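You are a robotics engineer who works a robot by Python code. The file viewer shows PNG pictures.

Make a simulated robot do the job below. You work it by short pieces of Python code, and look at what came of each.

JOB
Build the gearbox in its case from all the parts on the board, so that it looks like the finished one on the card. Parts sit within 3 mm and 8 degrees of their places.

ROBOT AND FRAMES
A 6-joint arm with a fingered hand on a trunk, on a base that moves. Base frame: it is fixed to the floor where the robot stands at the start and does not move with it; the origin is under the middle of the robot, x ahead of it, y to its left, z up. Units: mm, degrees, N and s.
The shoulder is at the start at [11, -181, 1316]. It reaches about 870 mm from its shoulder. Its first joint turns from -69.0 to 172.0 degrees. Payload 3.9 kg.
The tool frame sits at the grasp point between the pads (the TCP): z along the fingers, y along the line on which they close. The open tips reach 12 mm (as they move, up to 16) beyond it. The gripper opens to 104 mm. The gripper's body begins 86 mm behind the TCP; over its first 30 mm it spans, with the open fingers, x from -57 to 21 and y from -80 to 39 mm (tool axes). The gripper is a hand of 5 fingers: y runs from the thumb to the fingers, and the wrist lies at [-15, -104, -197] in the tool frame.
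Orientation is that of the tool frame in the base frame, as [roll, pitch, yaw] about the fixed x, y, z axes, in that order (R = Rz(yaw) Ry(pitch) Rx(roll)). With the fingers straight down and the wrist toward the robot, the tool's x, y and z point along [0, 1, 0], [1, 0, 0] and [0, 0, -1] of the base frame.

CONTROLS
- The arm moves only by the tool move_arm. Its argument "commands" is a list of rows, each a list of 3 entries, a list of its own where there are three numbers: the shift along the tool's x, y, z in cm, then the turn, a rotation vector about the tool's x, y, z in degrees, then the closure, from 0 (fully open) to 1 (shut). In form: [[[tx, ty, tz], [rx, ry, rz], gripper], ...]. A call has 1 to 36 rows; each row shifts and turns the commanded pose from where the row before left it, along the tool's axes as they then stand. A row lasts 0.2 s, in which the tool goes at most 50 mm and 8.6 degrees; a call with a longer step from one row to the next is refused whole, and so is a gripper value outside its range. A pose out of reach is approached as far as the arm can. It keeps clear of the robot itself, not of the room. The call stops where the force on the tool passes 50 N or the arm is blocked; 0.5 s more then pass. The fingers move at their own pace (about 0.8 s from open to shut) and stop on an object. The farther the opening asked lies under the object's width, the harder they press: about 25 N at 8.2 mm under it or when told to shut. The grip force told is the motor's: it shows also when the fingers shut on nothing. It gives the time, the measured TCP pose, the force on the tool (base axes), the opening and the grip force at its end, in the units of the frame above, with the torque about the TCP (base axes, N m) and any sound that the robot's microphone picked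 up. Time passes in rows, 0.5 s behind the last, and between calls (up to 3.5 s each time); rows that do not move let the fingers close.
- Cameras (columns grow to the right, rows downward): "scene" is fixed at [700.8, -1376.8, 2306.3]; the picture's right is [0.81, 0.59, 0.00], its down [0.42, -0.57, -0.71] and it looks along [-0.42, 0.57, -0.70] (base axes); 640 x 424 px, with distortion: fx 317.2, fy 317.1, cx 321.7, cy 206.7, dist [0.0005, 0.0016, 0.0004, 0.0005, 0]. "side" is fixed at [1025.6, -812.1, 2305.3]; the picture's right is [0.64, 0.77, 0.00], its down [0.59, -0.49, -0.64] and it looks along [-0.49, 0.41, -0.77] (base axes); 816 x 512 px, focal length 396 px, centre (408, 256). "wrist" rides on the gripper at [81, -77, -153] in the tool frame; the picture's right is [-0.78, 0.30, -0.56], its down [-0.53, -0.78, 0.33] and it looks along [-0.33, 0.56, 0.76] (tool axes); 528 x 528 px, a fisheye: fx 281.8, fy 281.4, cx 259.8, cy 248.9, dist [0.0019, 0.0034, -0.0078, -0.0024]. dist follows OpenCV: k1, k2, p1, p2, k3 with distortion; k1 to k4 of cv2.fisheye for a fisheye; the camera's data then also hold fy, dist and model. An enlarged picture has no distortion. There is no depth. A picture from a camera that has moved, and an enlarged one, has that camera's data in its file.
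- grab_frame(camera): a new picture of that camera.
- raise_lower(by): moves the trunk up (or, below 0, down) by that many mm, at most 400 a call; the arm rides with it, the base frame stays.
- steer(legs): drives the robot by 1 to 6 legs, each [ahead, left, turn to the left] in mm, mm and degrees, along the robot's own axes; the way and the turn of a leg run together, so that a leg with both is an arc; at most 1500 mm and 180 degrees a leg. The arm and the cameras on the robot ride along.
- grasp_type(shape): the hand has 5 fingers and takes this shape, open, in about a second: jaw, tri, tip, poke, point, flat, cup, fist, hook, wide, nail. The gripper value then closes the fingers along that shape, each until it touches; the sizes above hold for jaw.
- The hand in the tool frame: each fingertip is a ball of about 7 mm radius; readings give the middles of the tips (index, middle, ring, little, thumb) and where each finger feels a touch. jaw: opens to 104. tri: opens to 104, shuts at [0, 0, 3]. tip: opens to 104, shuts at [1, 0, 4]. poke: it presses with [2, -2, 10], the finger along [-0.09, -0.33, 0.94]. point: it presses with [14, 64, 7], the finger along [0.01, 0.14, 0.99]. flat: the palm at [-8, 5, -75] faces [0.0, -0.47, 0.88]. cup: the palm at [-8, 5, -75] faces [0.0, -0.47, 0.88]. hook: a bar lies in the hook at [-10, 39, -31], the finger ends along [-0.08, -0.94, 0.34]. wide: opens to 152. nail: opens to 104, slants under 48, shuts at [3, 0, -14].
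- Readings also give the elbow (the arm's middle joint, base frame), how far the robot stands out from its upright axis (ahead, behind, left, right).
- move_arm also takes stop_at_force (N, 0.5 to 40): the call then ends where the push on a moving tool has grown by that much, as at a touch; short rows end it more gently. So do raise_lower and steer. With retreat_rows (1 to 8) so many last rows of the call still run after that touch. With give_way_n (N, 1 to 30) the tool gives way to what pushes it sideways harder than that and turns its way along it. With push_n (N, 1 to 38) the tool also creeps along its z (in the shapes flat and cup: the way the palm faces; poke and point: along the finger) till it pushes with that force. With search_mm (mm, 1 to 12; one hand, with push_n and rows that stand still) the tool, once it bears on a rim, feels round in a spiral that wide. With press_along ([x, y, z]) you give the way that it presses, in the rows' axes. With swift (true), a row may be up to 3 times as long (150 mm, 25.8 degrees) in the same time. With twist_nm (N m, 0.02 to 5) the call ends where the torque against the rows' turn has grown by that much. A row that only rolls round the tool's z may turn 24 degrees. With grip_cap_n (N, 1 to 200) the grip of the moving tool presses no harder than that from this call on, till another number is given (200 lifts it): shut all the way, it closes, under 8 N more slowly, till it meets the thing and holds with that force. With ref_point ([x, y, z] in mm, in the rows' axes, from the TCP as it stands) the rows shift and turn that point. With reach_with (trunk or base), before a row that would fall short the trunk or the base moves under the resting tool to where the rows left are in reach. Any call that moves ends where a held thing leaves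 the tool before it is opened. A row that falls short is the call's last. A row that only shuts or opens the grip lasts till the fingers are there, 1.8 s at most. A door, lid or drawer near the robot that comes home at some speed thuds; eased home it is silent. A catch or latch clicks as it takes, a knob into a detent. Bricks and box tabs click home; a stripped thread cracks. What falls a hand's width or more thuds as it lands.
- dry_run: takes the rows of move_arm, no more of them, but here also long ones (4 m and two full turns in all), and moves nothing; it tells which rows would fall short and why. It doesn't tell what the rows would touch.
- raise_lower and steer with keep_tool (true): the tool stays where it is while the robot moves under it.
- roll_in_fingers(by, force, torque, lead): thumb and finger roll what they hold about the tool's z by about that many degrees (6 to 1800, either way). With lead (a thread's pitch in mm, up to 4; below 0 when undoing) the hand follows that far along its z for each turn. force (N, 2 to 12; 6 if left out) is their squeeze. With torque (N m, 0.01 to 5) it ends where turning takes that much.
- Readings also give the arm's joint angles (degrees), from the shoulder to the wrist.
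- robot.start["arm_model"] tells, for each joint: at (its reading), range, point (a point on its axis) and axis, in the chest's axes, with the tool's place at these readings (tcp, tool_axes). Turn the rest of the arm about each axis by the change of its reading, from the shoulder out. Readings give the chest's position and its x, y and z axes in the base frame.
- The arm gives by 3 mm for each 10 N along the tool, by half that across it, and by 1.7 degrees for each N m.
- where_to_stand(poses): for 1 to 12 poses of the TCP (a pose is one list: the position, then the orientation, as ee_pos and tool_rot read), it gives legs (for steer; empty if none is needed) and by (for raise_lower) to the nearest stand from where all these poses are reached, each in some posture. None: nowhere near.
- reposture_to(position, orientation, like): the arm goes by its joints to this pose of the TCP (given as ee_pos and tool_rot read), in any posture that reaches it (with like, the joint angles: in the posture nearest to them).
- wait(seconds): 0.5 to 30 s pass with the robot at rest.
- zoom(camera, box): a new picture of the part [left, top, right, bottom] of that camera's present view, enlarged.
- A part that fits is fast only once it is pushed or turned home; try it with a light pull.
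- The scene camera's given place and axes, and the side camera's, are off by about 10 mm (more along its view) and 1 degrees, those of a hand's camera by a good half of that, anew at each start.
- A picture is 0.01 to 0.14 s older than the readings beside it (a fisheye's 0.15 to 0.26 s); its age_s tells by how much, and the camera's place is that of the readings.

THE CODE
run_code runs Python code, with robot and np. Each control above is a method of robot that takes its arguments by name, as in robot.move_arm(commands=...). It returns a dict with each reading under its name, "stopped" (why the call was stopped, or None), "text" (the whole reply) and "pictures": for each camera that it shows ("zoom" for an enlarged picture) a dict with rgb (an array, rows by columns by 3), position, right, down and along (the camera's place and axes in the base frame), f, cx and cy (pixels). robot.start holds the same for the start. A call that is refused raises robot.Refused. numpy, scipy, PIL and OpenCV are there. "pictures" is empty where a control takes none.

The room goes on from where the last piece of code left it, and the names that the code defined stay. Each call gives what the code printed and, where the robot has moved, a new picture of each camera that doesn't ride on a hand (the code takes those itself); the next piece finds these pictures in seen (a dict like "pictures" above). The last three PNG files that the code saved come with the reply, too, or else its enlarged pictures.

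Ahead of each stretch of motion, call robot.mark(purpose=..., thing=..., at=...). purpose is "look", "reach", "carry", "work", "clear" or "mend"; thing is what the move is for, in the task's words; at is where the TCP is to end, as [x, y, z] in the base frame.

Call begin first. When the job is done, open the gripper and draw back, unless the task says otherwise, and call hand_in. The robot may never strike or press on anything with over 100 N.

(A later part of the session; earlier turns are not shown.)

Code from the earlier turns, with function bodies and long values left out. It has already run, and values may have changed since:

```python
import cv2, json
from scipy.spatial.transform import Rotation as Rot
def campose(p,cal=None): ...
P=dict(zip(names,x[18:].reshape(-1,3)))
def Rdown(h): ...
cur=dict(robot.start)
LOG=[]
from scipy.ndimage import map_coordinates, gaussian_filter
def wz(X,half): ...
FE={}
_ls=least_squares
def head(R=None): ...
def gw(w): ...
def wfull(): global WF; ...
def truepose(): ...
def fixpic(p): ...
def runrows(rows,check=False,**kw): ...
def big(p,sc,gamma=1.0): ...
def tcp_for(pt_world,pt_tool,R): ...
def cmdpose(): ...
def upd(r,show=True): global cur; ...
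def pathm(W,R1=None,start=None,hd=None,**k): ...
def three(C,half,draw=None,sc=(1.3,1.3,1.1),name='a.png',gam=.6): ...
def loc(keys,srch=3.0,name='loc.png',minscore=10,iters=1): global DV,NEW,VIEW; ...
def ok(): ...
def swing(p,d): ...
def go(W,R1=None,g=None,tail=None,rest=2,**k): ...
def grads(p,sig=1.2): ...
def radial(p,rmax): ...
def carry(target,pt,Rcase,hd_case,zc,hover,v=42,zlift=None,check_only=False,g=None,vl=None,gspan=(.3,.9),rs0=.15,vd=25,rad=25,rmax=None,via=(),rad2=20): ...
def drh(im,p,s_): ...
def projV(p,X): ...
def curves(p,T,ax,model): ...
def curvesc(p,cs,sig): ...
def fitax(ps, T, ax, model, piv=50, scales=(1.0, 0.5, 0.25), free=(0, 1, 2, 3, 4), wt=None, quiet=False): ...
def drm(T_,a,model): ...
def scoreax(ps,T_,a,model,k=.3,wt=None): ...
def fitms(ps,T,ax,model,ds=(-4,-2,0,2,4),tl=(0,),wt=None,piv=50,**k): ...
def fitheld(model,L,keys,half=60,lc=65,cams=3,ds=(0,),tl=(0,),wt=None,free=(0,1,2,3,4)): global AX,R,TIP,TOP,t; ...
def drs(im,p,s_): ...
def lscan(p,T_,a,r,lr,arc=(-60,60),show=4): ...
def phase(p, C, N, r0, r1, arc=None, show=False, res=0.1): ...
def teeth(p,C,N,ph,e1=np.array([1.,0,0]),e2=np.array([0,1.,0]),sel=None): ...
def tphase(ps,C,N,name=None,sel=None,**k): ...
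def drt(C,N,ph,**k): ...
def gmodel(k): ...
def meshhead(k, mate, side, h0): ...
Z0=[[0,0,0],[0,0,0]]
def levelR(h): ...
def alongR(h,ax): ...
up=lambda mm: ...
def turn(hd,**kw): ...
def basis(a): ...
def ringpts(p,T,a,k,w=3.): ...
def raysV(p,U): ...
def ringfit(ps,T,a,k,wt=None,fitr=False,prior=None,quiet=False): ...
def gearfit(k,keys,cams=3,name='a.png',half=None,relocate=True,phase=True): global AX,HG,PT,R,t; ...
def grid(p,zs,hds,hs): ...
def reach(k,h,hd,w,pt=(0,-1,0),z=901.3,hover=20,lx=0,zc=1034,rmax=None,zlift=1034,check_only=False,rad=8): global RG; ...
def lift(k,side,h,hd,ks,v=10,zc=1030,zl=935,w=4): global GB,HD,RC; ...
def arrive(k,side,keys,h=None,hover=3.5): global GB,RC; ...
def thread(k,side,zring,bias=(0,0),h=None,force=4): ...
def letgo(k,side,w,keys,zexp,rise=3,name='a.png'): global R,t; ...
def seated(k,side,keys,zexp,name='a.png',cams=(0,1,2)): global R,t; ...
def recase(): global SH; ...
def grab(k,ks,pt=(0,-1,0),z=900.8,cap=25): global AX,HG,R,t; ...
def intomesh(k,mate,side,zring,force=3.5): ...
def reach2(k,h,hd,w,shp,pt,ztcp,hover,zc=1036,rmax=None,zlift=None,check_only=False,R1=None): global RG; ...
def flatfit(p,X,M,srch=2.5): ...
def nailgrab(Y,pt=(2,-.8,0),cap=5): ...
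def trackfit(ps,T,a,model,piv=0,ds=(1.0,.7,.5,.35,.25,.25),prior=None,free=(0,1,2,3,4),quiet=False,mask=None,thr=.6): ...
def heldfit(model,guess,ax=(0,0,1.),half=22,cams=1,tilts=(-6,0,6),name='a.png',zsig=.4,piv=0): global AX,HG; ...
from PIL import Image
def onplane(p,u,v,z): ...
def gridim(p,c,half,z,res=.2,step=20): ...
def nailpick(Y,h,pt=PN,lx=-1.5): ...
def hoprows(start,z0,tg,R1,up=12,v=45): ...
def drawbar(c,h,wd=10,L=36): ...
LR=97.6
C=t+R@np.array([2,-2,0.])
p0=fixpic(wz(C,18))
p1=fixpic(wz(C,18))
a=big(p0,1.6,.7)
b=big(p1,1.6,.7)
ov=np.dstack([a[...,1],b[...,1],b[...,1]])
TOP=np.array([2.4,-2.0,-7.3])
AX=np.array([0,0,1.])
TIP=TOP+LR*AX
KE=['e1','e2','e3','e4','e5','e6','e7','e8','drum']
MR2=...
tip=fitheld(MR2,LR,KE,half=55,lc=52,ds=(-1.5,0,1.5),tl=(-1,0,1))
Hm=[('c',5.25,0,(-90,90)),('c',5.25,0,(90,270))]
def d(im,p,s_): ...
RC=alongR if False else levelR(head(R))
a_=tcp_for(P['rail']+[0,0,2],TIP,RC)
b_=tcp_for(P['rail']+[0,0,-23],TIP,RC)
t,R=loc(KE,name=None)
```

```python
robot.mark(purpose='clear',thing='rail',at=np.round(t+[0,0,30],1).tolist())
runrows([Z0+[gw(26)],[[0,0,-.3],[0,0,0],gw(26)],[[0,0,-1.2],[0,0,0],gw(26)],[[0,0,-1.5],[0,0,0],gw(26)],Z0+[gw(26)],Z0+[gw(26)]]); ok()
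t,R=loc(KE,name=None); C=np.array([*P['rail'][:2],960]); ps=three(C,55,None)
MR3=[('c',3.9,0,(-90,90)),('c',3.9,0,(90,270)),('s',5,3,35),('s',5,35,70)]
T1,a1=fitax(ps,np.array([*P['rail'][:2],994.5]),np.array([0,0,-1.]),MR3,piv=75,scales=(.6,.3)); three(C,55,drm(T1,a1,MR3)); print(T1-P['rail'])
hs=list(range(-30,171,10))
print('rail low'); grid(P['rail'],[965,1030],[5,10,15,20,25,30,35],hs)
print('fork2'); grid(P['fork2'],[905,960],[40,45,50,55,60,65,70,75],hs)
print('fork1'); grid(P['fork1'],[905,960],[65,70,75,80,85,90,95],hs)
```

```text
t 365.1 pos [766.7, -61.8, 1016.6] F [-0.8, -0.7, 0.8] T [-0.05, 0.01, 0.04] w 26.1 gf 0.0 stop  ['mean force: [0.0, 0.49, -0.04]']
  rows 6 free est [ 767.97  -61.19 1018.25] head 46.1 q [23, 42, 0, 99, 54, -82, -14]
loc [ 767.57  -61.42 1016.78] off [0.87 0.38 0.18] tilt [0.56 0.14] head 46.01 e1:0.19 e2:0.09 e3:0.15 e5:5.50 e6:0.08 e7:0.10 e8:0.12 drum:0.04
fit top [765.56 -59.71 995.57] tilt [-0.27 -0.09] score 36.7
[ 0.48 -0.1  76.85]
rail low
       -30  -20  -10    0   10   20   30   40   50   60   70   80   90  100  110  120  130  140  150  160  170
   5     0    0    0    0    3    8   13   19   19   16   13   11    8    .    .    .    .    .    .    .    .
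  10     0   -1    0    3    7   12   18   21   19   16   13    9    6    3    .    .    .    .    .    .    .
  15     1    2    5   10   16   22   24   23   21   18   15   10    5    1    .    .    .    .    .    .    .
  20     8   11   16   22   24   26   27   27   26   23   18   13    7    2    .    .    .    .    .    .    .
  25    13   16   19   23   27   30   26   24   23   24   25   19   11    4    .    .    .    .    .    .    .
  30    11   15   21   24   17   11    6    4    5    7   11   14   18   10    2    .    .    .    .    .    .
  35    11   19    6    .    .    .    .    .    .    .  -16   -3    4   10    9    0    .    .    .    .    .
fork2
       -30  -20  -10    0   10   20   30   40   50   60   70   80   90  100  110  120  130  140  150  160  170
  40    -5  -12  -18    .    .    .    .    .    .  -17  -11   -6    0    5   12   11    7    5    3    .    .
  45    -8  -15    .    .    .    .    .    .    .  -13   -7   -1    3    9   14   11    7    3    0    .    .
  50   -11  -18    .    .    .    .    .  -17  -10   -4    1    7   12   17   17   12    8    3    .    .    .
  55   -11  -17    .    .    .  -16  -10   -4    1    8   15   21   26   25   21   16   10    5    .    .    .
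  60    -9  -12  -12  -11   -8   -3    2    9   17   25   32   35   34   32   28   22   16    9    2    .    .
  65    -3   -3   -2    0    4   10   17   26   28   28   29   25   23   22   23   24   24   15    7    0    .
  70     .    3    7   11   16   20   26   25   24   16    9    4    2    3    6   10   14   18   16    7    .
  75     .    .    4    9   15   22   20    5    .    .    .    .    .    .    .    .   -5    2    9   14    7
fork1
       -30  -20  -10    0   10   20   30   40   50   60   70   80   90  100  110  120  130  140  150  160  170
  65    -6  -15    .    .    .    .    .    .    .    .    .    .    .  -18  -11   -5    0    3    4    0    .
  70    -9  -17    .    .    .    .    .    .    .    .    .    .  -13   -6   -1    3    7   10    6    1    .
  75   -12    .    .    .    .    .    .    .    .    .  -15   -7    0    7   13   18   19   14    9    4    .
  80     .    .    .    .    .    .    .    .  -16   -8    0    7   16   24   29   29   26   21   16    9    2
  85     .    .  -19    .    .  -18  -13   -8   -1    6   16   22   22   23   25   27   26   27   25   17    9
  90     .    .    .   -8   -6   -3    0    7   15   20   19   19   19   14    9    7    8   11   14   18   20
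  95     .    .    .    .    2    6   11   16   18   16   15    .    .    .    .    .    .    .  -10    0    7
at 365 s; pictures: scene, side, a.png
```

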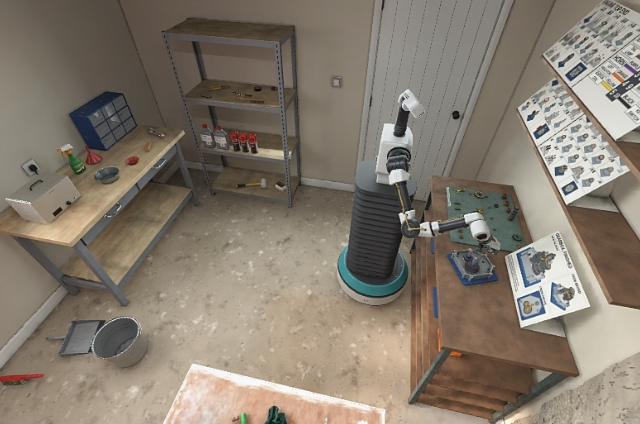

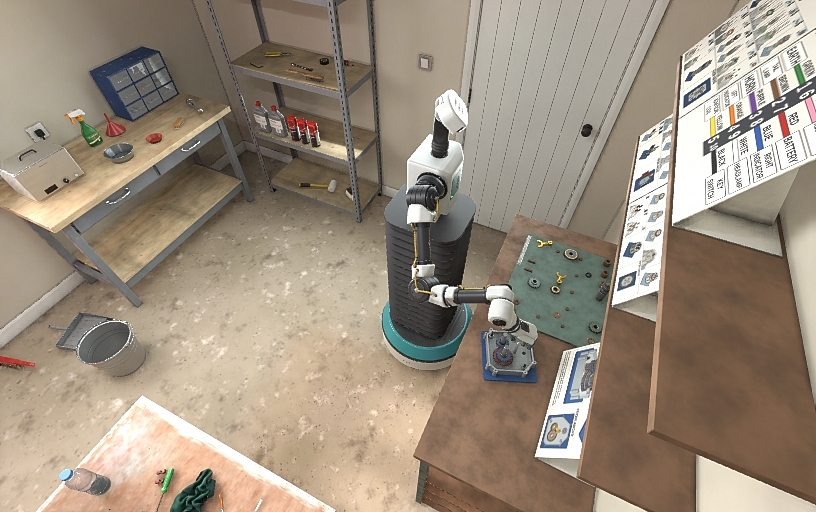

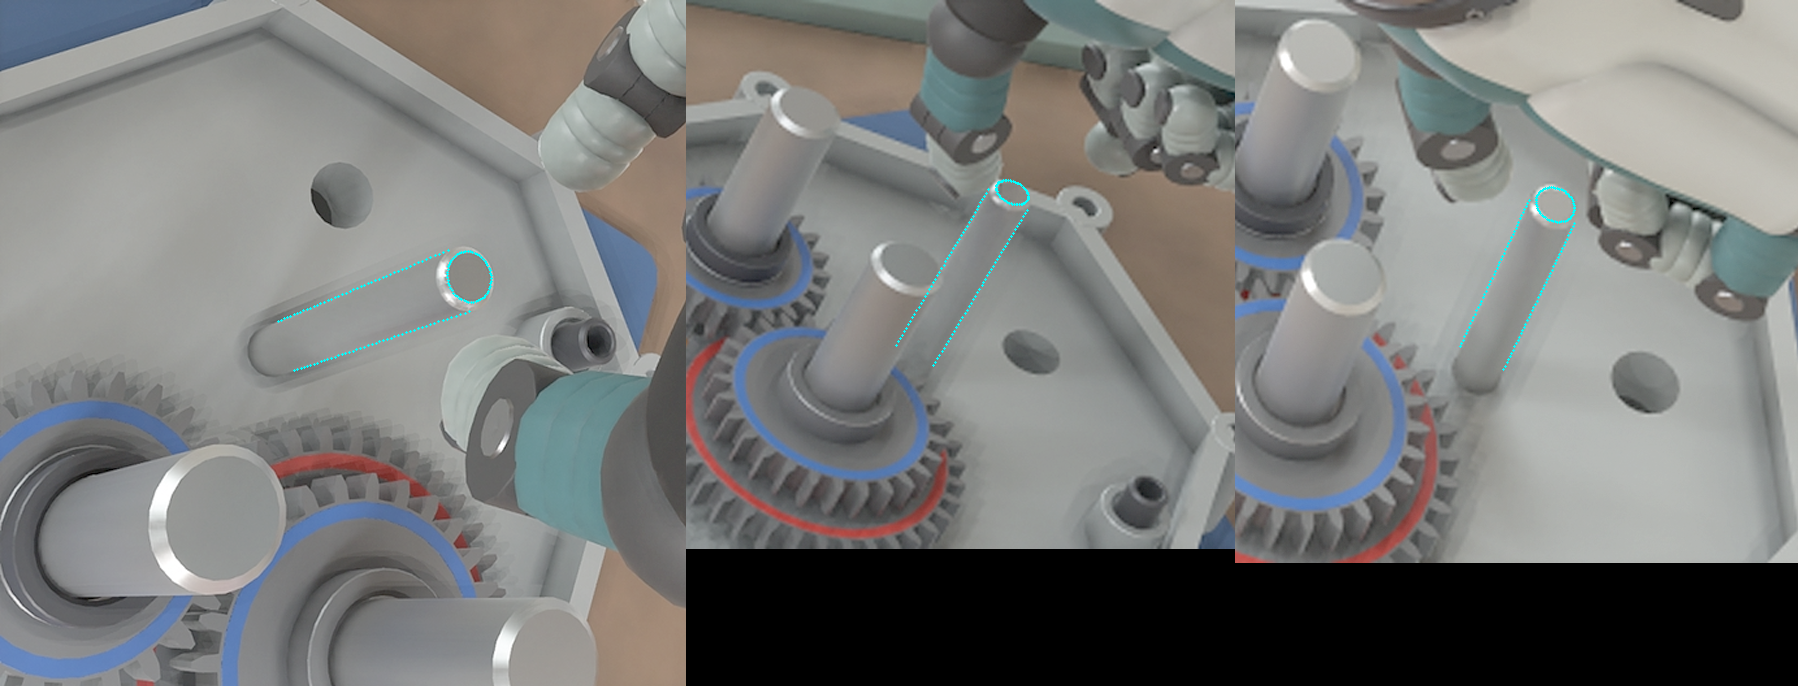

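```python
RAILZ=995.5
grid(P['rail'],[965,1000,1035],[29,30,31,32,33,34,35],[90,95,100,103,106,110])
grid(P['fork1'],[905,960,1036],[83,85,87,89],[68,72,76,80,84])
reach2('fork1',76,86,30,'tri',(0,-.5),906.4,24,rmax=690,check_only=True)
```

```text
90   95  100  103  106  110
  29    17   12    8    6    3    0
  30    18   14   10    7    5    1
  31    15   16   11    9    6    3
  32    13   15   13   10    7    4
  33    10   12   15   12    9    5
  34     7    9   12   13   11    7
  35     3    6    9   11   12    9
        68   72   76   80   84
  83     7   10   14   17   17
  85    13   15   15   15   15
  87    14   14   13   13   13
  89    12   12   12   12   11
  up [ 664.02  -30.27 1036.  ] margins [28, 24, 24, 25, 20, 17, 15] [16, 18, 22, 25, 27, 27]
at 365 s; pictures: scene, side
```

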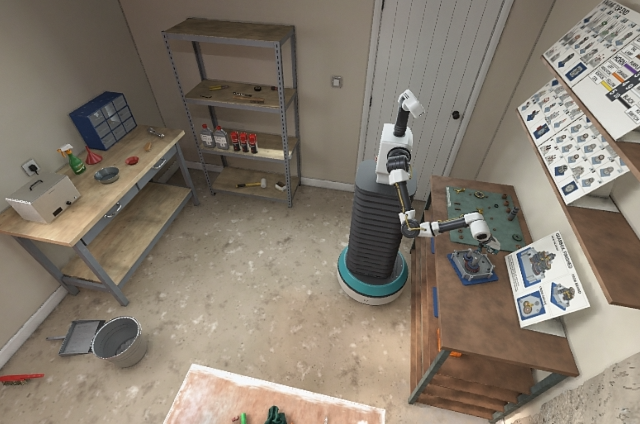

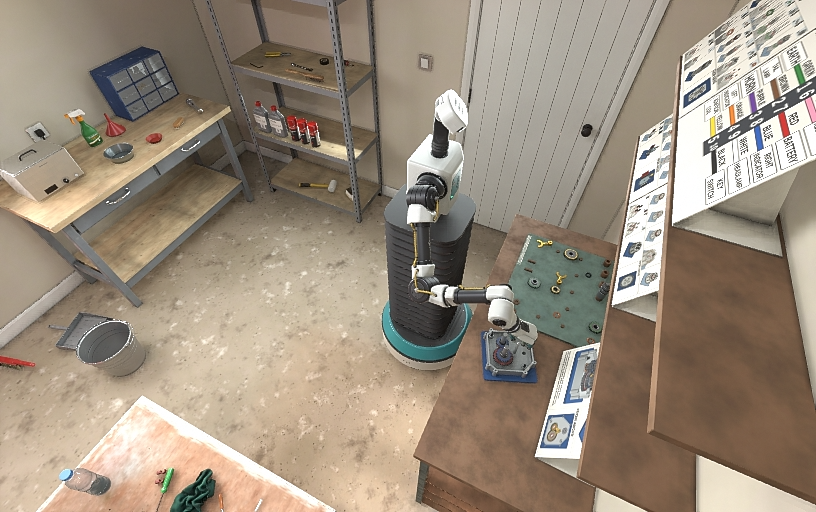

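```python
reach2('fork1',76,86,30,'tri',(0,-.5),906.4,24,rmax=690)
ks=['fork1','yelL','fork2','grnH','yelS','sp2']
t,R=loc(ks,srch=5,iters=2)
Cf=np.array([480,494,896.]); pw=fixpic(wz(Cf,48)); a=gridim(pw,[480,494],48,895.4,res=.1,step=5)
Image.fromarray(a).save('b.png'); ps=three(Cf,45,None); print(campose(pw)[0])
```

```text
up [ 664.02  -30.27 1036.  ] margins [28, 24, 24, 25, 20, 17, 15] [16, 18, 22, 25, 27, 27]
t 367.6 pos [663.6, -28.8, 1036.3] F [0.1, 0.7, 0.2] T [0.02, 0.04, 0.03] w 26.2 gf 0.0 stop  []
  rows 7 free est [ 664.02  -30.27 1036.  ] q [9, 32, 0, 129, 22, -98, 27]
shape tri [-0.5, -0.1, -0.9]
t 371.7 pos [501.7, 510.8, 1035.8] F [-0.7, 0.2, -0.6] T [0.04, 0.0, 0.01] w 103.4 gf 0.0 stop  []
  base [134.5, 100.1, 85.6]
t 373.5 pos [499.7, 513.8, 931.2] F [-0.7, -0.4, -0.1] T [-0.01, 0.01, 0.01] w 30.0 gf 0.0 stop  ['mean force: [-0.04, 0.21, -0.15]']
  rows 8 free est [499.24 514.15 930.4 ] q [1, 22, 0, 118, 12, -81, 19]
loc [499.98 513.48 930.67] off [ 0.28 -0.32 -0.53] tilt [-0.11  0.21] head 75.93 fork1:0.05 fork2:0.36 yelS:0.13
[ 405.59  456.78 1084.85]
at 374 s; pictures: scene, side, loc.png, b.png, a.png
```

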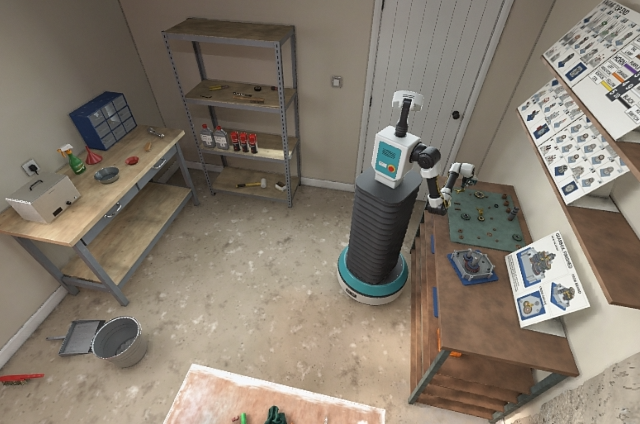

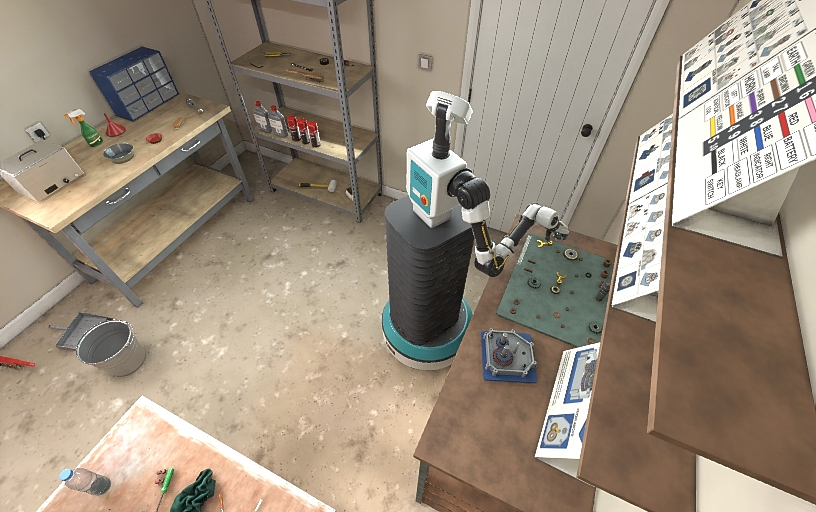

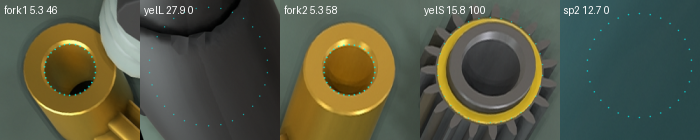

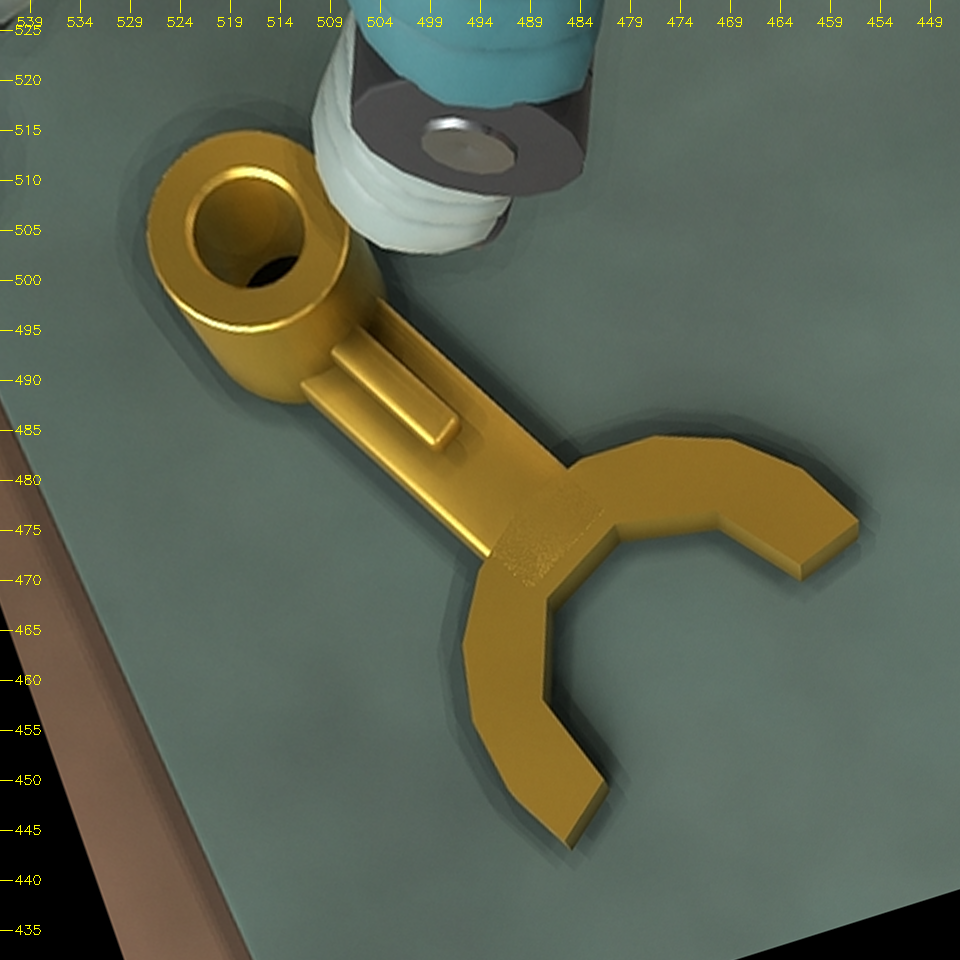

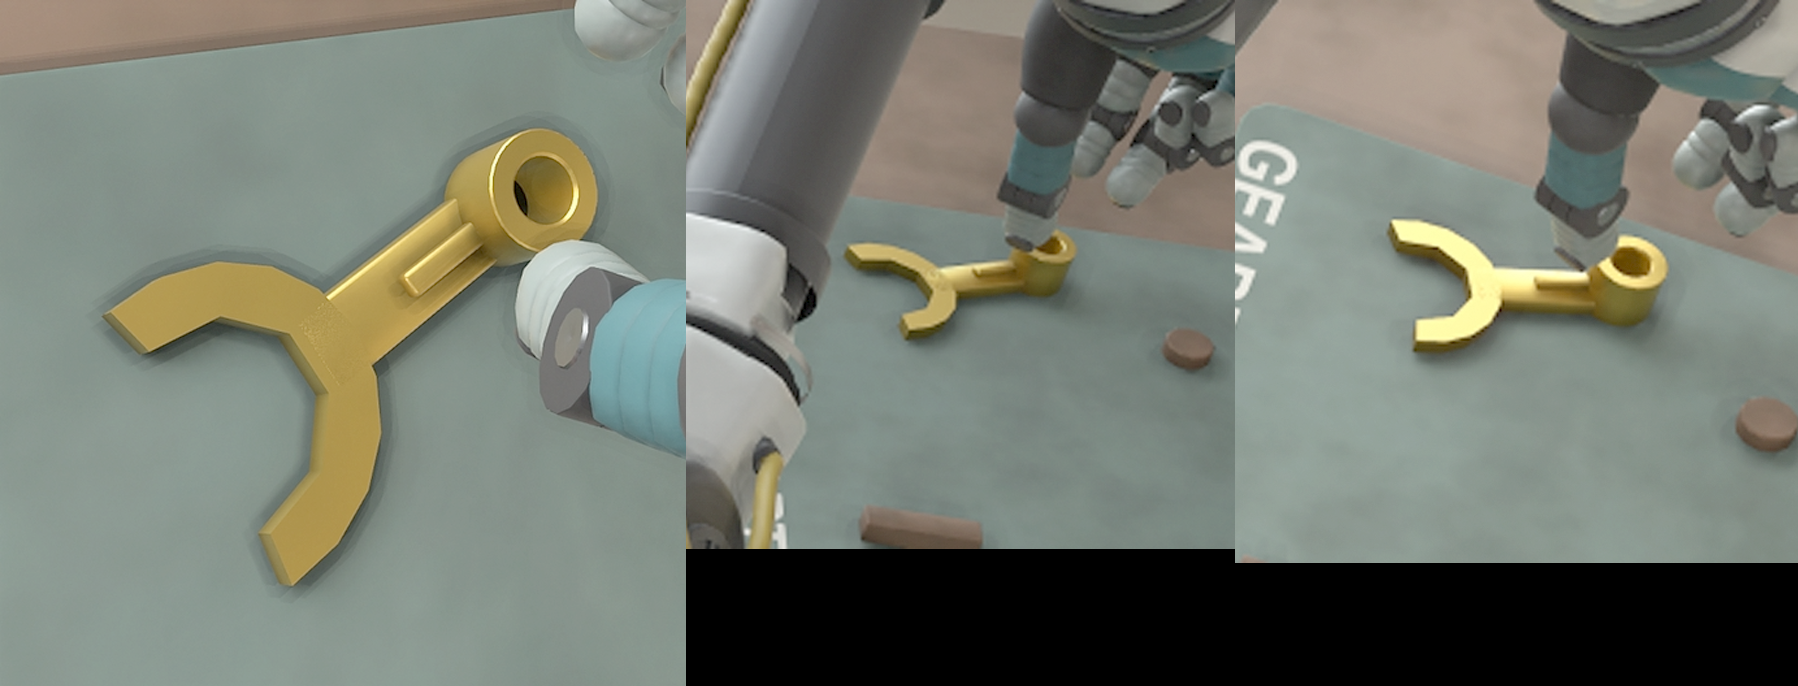

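```python
def px(c,r): return np.array([480+(480-r)*.1,494+(480-c)*.1])
B0_=np.array([499.1,513.7]); a_=np.radians(227.5); U_=np.array([[np.cos(a_),np.sin(a_)],[-np.sin(a_),np.cos(a_)]])
inner=np.array([U_@(px(*q)-B0_) for q in[(800,565),(720,514),(618,526),(547,598),(543,699),(603,779)]])
outer=np.array([U_@(px(*q)-B0_) for q in[(857,519),(802,468),(731,439),(655,436),(583,459),(481,566),(463,644),(472,720),(509,789),(566,840)]])
print(inner.round(1).tolist(),outer.round(1).tolist())
sym=lambda A:(A+A[::-1]*[1,-1])/2
inner=sym(inner); outer=sym(outer); ZP=4.8
def seg(a,b,z,n=8): return np.array([[*(a+(b-a)*f),z] for f in np.linspace(.12,.88,n)])
FK=[seg(inner[i],inner[i+1],ZP) for i in range(5)]+[seg(inner[0],outer[0],ZP),seg(inner[-1],outer[-1],ZP)]+[seg(outer[i],outer[i+1],ZP,6) for i in(0,1,2,3,5,6,7,8)]
th_=np.radians(np.linspace(0,360,40,endpoint=False))
FK+=[np.c_[r_*np.cos(th_),r_*np.sin(th_),np.full(40,16.)] for r_ in(9.1,5.6)]
def fitshape(ps,T,Rm,CV,ds=(1.2,.8,.5,.35,.25,.25),prior=None,free=(0,1,2,3,4,5),thr=.8,mask=None):
    T=np.array(T,float); free=list(free); M=np.concatenate(CV)
    for d in ds:
        obs=[]
        for p in ps:
            sc=p['f']/np.linalg.norm(T-p['position']); G=grads(p,1.0); cs=[projV(p,T+c@Rm.T) for c in CV]; U=np.concatenate(cs); Tn=np.concatenate([np.gradient(c,axis=0) for c in cs]); Tn/=np.linalg.norm(Tn,axis=1)[:,None]; N=np.c_[-Tn[:,1],Tn[:,0]]
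            w=max(d*sc,1.5); s=np.linspace(-w,w,21); Q=U[:,None,:]+s[None,:,None]*N[:,None,:]
            m=np.sqrt(sum((map_coordinates(gx,[Q[...,1],Q[...,0]],order=1)*N[:,:1]+map_coordinates(gy,[Q[...,1],Q[...,0]],order=1)*N[:,1:])**2 for gx,gy in G))
            j=np.argmax(m*np.exp(-.5*(s/w)**2),1); mm=m[np.arange(len(j)),j]; g=(mm>thr)&(j>0)&(j<20)
            rgb=p['rgb'].astype(float); ui=np.clip(U.round().astype(int),0,[rgb.shape[1]-1,rgb.shape[0]-1]); gold=cv2.dilate(((rgb[...,0]-rgb[...,2])>35).astype(np.uint8),np.ones((7,7),np.uint8))[ui[:,1],ui[:,0]]>0
            obs.append((p,U+s[j][:,None]*N,N,(g&gold)*np.minimum(mm/2.5,1)/sc/(.12 if p['cam']=='wrist' else .35)))
        def po(y):
            x=np.zeros(6); x[free]=y; return T+x[:3],Rot.from_rotvec(np.radians(x[3:])).as_matrix()@Rm
        def res(y):
            T_,R_=po(y); r=[((projV(p,T_+M@R_.T)-U)*N).sum(1)*w for p,U,N,w in obs]
            return np.concatenate(r+([np.atleast_1d(prior(T_,R_))] if prior else []))
        s_=_ls(res,np.zeros(len(free)),loss='soft_l1'); T,Rm=po(s_.x)
    print('fork',T,'dir %.2f'%(np.degrees(np.arctan2(Rm[1,0],Rm[0,0]))%360),'nose up %.2f roll %.2f'%(np.degrees(Rm[2,0]),np.degrees(Rm[2,1])),'n',[int((o[3]>0).sum()) for o in obs],'cost %.0f'%s_.cost)
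    return T,Rm
def drf(T,Rm):
    def d(im,p,s_):
        for q in (projV(p,T+np.concatenate(FK)@Rm.T)+.5)*s_-.5: cv2.circle(im,(int(round(q[0])),int(round(q[1]))),1,(0,255,255),-1)
    return d
RZ=lambda a:Rot.from_euler('z',a,degrees=True).as_matrix()
FT,FR=fitshape(ps,[499.1,513.7,890.4],RZ(227.5),FK,free=(0,1,5)); fitshape(ps,FT,FR,FK); fitshape(ps[:1],FT,FR,FK)
three(Cf,45,drf(FT,FR)); print(cur['time_s'],truepose()[0])
```

```text
[[56.8, 14.6], [47.4, 12.9], [40.7, 5.2], [40.3, -4.9], [46.9, -12.7], [56.7, -14.5]] [[57.9, 21.8], [50.4, 21.9], [43.2, 19.2], [37.4, 14.3], [33.6, 7.7], [33.3, -7.0], [37.3, -14.0], [43.1, -19.0], [50.4, -21.6], [58.1, -21.5]]
fork [499.38 513.71 890.4 ] dir 227.37 nose up 0.00 roll 0.00 n [173, 159, 175] cost 123
fork [499.16 513.55 890.92] dir 227.39 nose up 0.09 roll -0.21 n [174, 156, 176] cost 73
fork [499.03 513.51 891.54] dir 227.41 nose up -0.39 roll 0.33 n [179] cost 38
373.5 [499.98 513.48 930.67]
at 374 s; pictures: a.png
```

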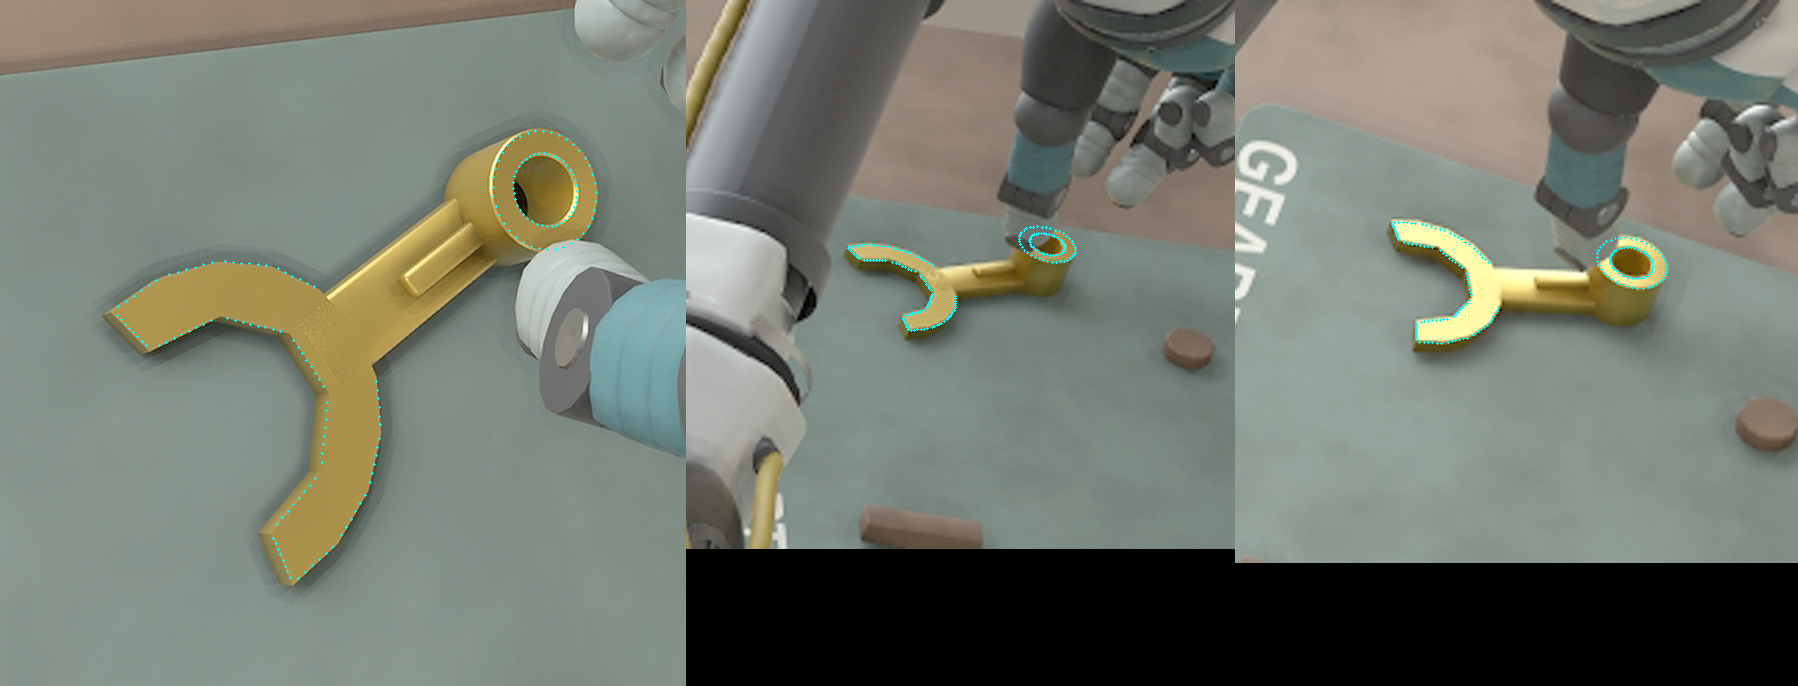

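```python
def forkgrab(FT,FR,h,ks,z=906.3,cap=10):
    global t,R,FTt,FRt
    t,R=truepose(); R1=Rdown(h); tg=tcp_for([FT[0],FT[1],0],[0,-.2,0],R1); tg[2]=z
    go([[tg[0],tg[1],t[2]-8],tg],R1,rspan=(0,.5),v=6,v0=4,v1=3,rad=3,kw=dict(stop_at_force=3),rest=2); ok()
    t,R=loc(ks,name=None); Cf=FT+FR@[27,0,6]; ps=three(Cf,45,None,name='b.png'); FT,FR=fitshape(ps,FT,FR,FK); e=(FT-t)@R; print('boss foot in tool',e)
    d=np.clip(e-np.array([0,-.2,z-890.4]),-1.5,1.5); d[np.abs(d)<.5]=0; print('corr',d)
    runrows([[(d/10).tolist(),[0,0,0],gw(24)]]+[Z0+[1.0]],grip_cap_n=cap); ok(); print(cur['fingertips'])
    FTt=e-d; FRt=R.T@FR
    return forkfit(ks)
def forkfit(ks,name='a.png',cams=3,zsig=.5):
    global t,R,FTt,FRt
    t,R=loc(ks,name=None); T=t+R@FTt; Rm=R@FRt; Cf=T+Rm@[27,0,6]; ps=three(Cf,45,None)[:cams]; z0=FTt[2]
    T,Rm=fitshape(ps,T,Rm,FK,prior=lambda T_,R_:(((T_-t)@R)[2]-z0)/zsig*3); FTt=(T-t)@R; FRt=R.T@Rm
    print('in tool',FTt,'phi %.2f'%np.degrees(np.arctan2(FRt[0,0],FRt[1,0])),'axis',np.degrees(-FRt[:2,2])); three(Cf,45,drf(T,Rm),name=name); return T,Rm
FT=np.array([499.2,513.6,890.4]); FR=RZ(227.4)
T,Rm=forkgrab(FT,FR,76,['fork2','yelS','grnH','yelL'])
```

```text
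t 375.1 pos [497.9, 514.7, 906.7] F [0.6, -0.1, 0.1] T [-0.02, -0.01, 0.0] w 30.0 gf 0.1 stop  ['mean force: [-0.1, 0.29, 0.29]']
  rows 7 free est [499.25 513.79 906.3 ] q [0, 20, 0, 114, 11, -77, 18]
loc [500.71 514.01 906.08] off [ 2.81 -0.69 -0.62] tilt [-0.14  0.39] head 75.86 fork2:0.11 yelS:0.08
fork [499.62 512.82 891.88] dir 226.63 nose up -0.89 roll -0.77 n [106, 153, 182] cost 81
boss foot in tool [ 0.71 -1.51 14.19]
corr [ 0.71 -1.31 -1.5 ]
t 376.6 pos [496.3, 512.8, 908.1] F [0.2, -0.8, 0.8] T [0.02, -0.03, -0.01] w 12.3 gf 6.6 stop  ['touch: [[4.7, 9.0, 4.7], [-7.7, 11.1, 3.9], -, -, [-0.9, -7.3, 2.8]]']
  rows 2 free est [499.71 512.9  907.57] head 75.9 q [0, 20, 0, 115, 11, -77, 18]
[[9.5, 11.4, 3.9], [-8.9, 13.5, 4.5], [-24.7, -7.1, -56.5], [-37.2, -8.1, -63.1], [0.4, -14.6, 2.6]]
loc [499.71 512.94 906.99] off [ 3.41  0.14 -1.11] tilt [-0.1   0.17] head 75.83 fork2:0.09 yelS:0.07
fork [500.01 512.13 892.03] dir 225.81 nose up -1.20 roll -0.67 n [116, 94, 126] cost 105
in tool [-0.52 -0.75 14.96] phi 149.98 axis [-0.16  1.23]
at 377 s; pictures: scene, side, b.png, a.png
```

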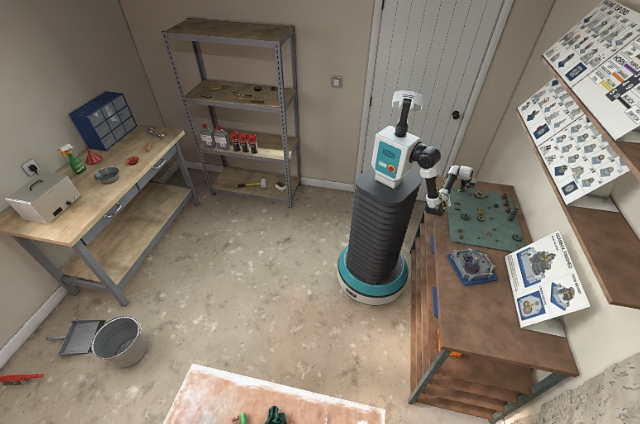

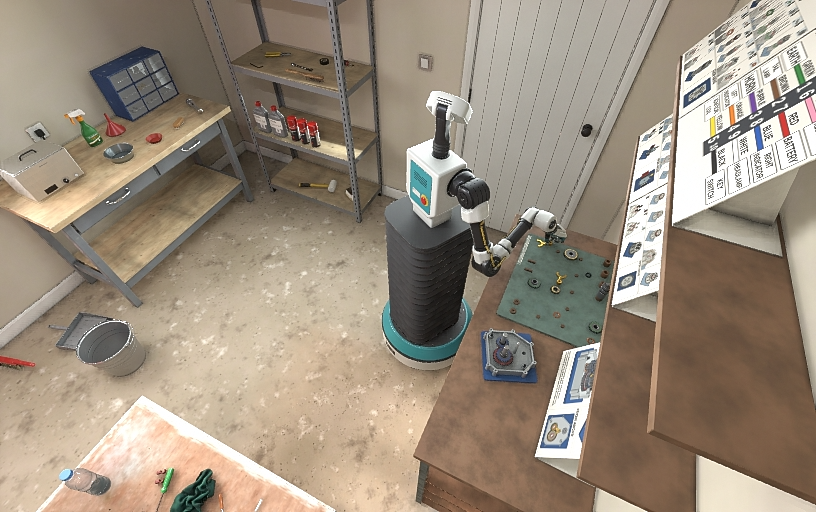

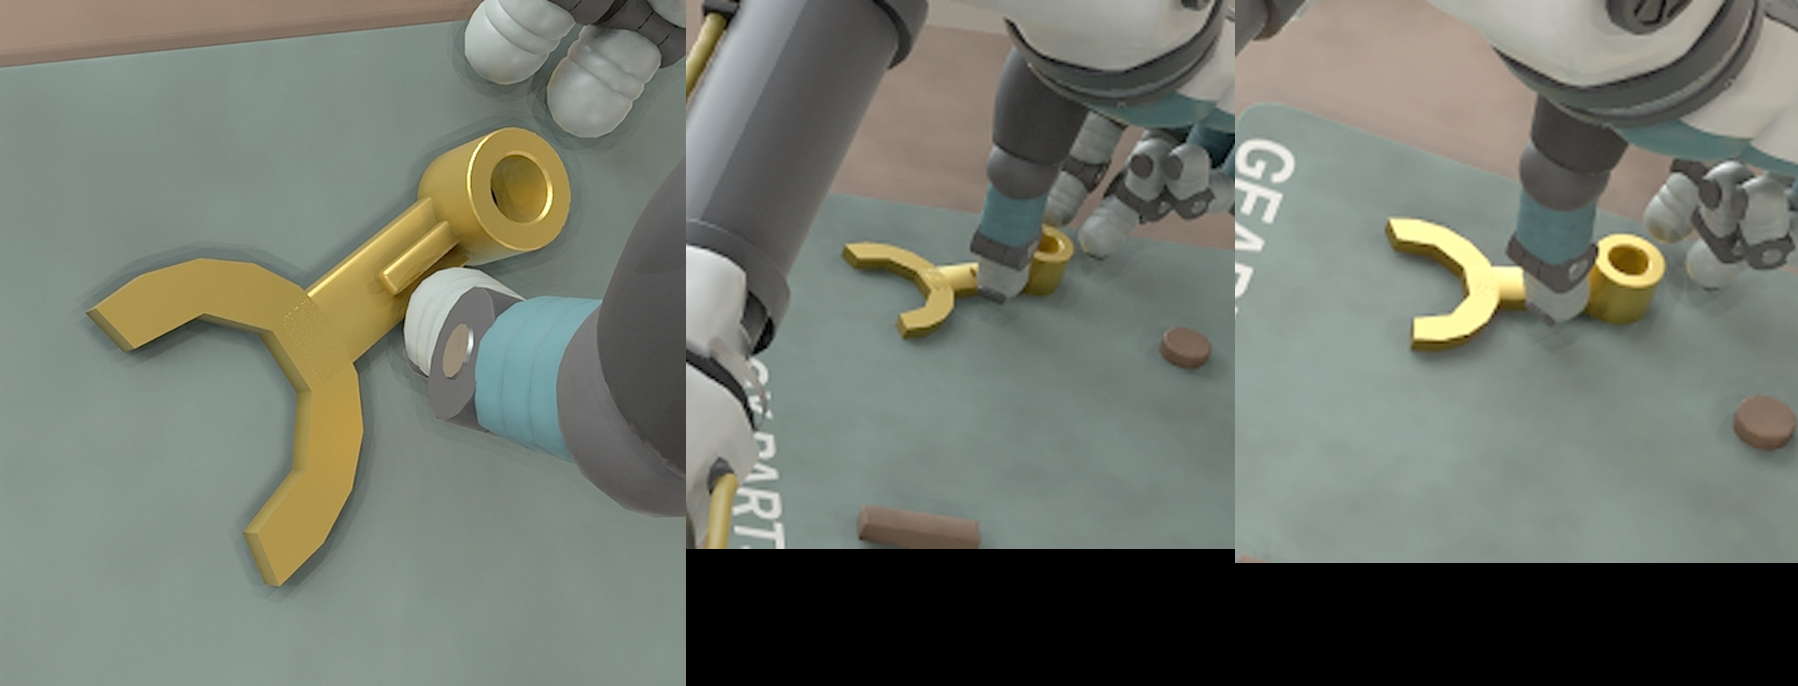

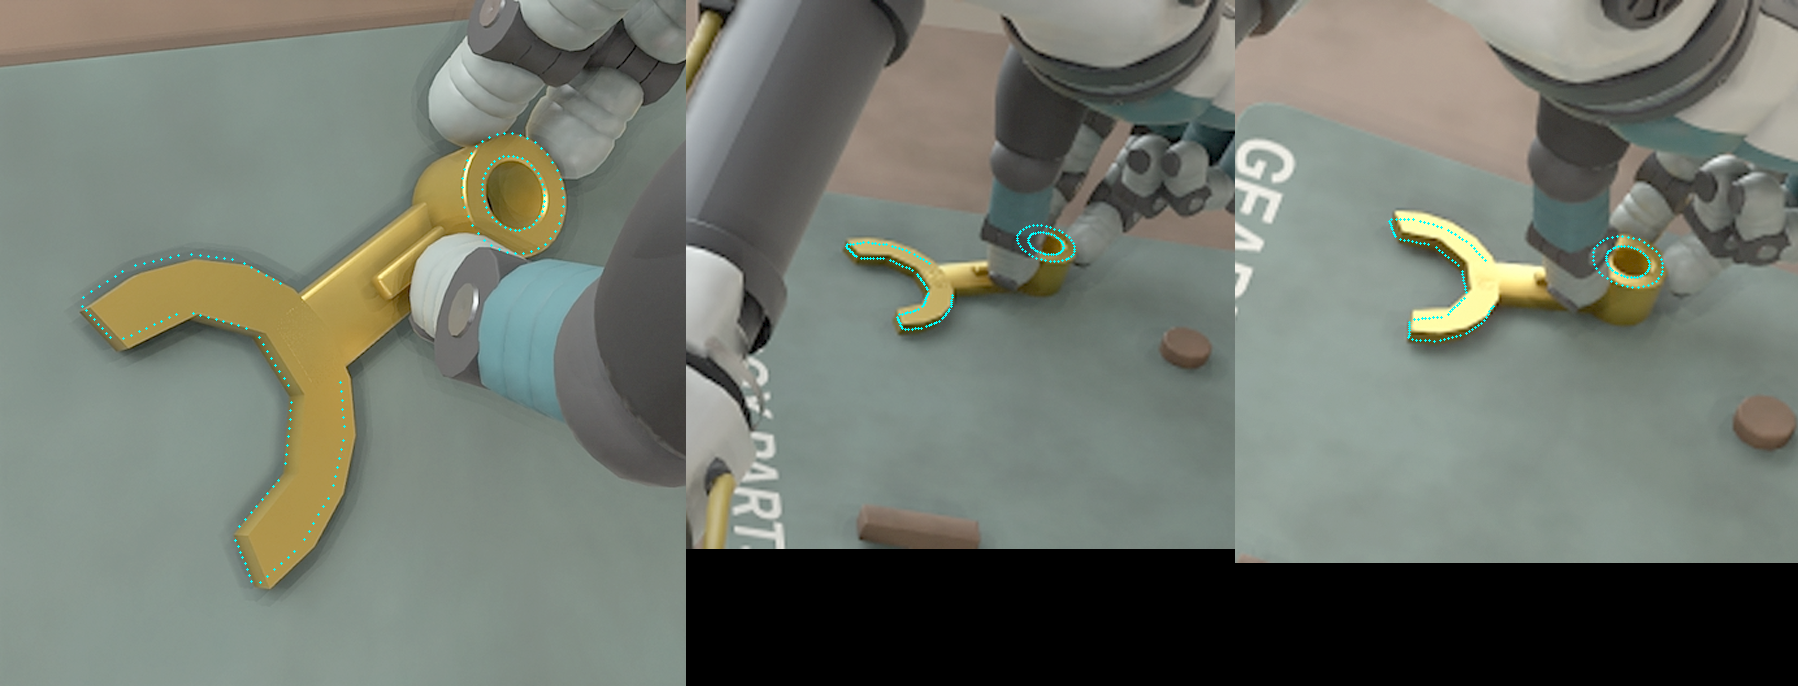

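```python
FE['barA']=None
print([k for k in FE])
t,R=loc(['fork2','yelS','grnH','yelL','wash1','sp2','grnS'],srch=5,iters=2)
Cf=FT+FR@[27,0,6]; ps=three(Cf,45,None)
def msfit(ps,T,Rm,dyaw=(-3,-1.5,0,1.5,3),dxy=((0,0),),**k):
    import io,contextlib; out=[]
    for a in dyaw:
        for d in dxy:
            with contextlib.redirect_stdout(io.StringIO()): T_,R_=fitshape(ps,T+[d[0],d[1],0],RZ(a)@Rm,FK,**k)
            sc=sum(curvesc(p,[projV(p,T_+c@R_.T) for c in FK],1.2) for p in ps); out.append((sc,T_,R_))
    out.sort(key=lambda o:-o[0])
    for sc,T_,R_ in out[:2]: print('  fork %.1f'%sc,T_,'dir %.2f'%(np.degrees(np.arctan2(R_[1,0],R_[0,0]))%360),'nose up %.2f roll %.2f'%(np.degrees(R_[2,0]),np.degrees(R_[2,1])))
    return out[0][1:]
D5=((0,0),(1.2,0),(-1.2,0),(0,1.2),(0,-1.2))
Tf,Rf=msfit(ps[1:],FT,FR,dxy=D5,free=(0,1,5))
Tw,Rw=msfit(ps[:1],FT,FR,dxy=D5,free=(0,1,5))
Tw2,Rw2=msfit(ps[:1],Tw,Rw,dyaw=(0,),dxy=D5)
print((Tw-t)@R,(Tw2-t)@R); three(Cf,45,drf(Tw2,Rw2))
```

```text
['red', 'yelL', 'yelS', 'bluS', 'bluH', 'grnS', 'grnH', 'brg1', 'brg2', 'bL', 'bR', 'rail', 'drum', 'd1', 'd2', 'e1', 'e2', 'e3', 'e4', 'e5', 'e6', 'e7', 'e8', 'wash1', 'wash2', 'fork1', 'fork2', 'dow1', 'dow2', 'pad5', 'sR', 'sL', 'sp1', 'sp2', 'barA']
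loc [499.76 512.91 906.98] off [ 3.46  0.11 -1.12] tilt [-0.1   0.17] head 75.83 fork2:0.09 yelS:0.07
  fork 45.6 [500.4  514.17 890.4 ] dir 223.77 nose up 0.00 roll 0.00
  fork 45.6 [500.39 514.2  890.4 ] dir 223.78 nose up 0.00 roll 0.00
  fork 21.6 [501.56 512.39 890.4 ] dir 226.52 nose up 0.00 roll 0.00
  fork 21.6 [501.56 512.39 890.4 ] dir 226.52 nose up 0.00 roll 0.00
  fork 21.5 [501.87 512.31 890.19] dir 226.30 nose up -0.20 roll 0.65
  fork 21.5 [501.87 512.3  890.19] dir 226.30 nose up -0.19 roll 0.66
[-1.91 -0.1  16.58] [-2.23 -0.11 16.79]
at 377 s; pictures: loc.png, a.png
```

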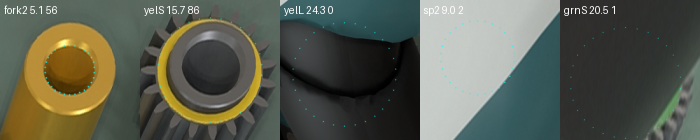

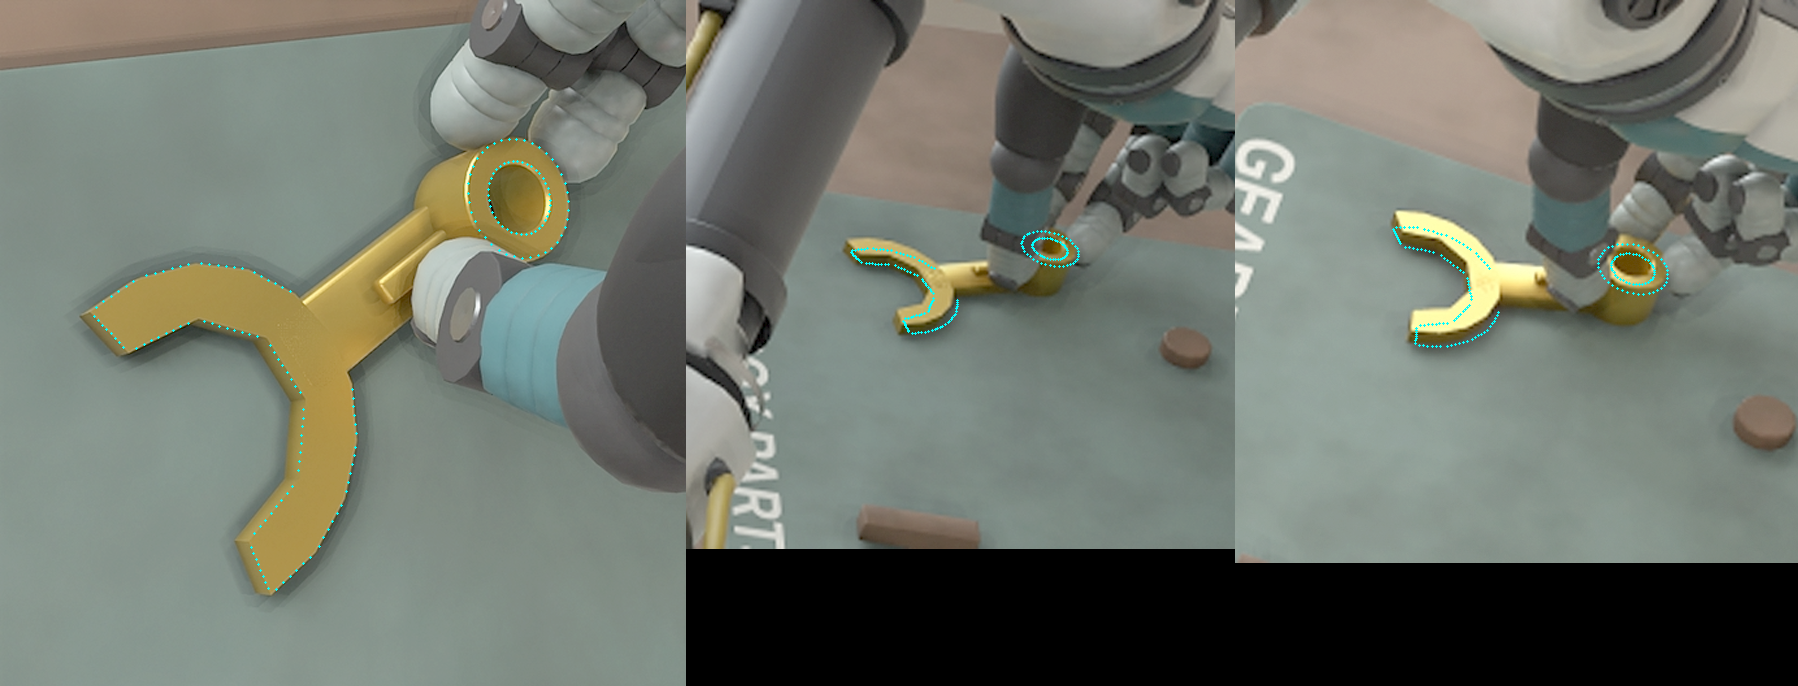

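```python
del FE['barA']; recase()
DIRL=np.degrees(np.arctan2(*(P['bR']-P['rail'])[1::-1]))%360; DIRU=np.degrees(np.arctan2(*(P['bL']-P['rail'])[1::-1]))%360; print(DIRL,DIRU,np.linalg.norm(P['bR']-P['rail']),np.linalg.norm(P['bL']-P['rail']))
FTt=np.array([-.3,0,16.7]); FRt=Rdown(75.9).T@RZ(223.8)
def forkfit(ks,name='a.png',cams=3,zsig=.5,dyaw=(-2,0,2),dxy=((0,0),),relocate=True):
    global t,R,FTt,FRt
    t,R=loc(ks,name=None,srch=4,iters=2) if relocate else truepose(); T=t+R@FTt; Rm=R@FRt; Cf=T+Rm@[27,0,6]; ps=three(Cf,45,None)[:cams]; z0=FTt[2]
    T,Rm=msfit(ps,T,Rm,dyaw=dyaw,dxy=dxy,prior=lambda T_,R_:(((T_-t)@R)[2]-z0)/zsig*3); FTt=(T-t)@R; FRt=R.T@Rm
    print('in tool',FTt,'phi %.2f'%np.degrees(np.arctan2(FRt[0,0],FRt[1,0])),'axis',np.degrees(-FRt[:2,2])); three(Cf,45,drf(T,Rm),name=name); return T,Rm
HD=34; RC=RZ(DIRL)@FRt.T; ZC=1040
th=tcp_for([*P['rail'][:2],RAILZ+3],FTt,RC); d=cur['robot x, y, heading'][2]-HD; upp=swing([th[0],th[1],ZC],d); tc=cmdpose()[0]; W=[[tc[0],tc[1],940],upp]
print(head(RC),upp,pathm(W,RZ(d)@RC,rspan=(.15,1)),pathm([[th[0],th[1],966]],RC,start=(np.array([th[0],th[1],ZC]),RC),hd=HD))
```

```text
case [-5.83 -5.74  1.18] e1:0.5 e2:0.3 e3:0.7 e4:1.0 e5:1.0 e6:1.7 e7:0.9 e8:0.4 drum:1.3 e1:0.5 e2:1.6 e3:0.2 e4:0.7 e5:0.6 e6:1.2 e7:1.8 e8:0.3 drum:1.7
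case moved [ 0.2  -0.22  0.  ]
254.296034501365 199.3086425161321 54.16089775918784 54.12860297106923
106.39603450136497 [ 652.21  493.92 1040.  ] [26, 25, 25, 25, 17, 10, 6, 5, 6, 8, 11, 14, 10] [11, 13, 14, 15]
at 377 s; pictures: scene, side, 2776_zoom.png, 2777_zoom.png
```

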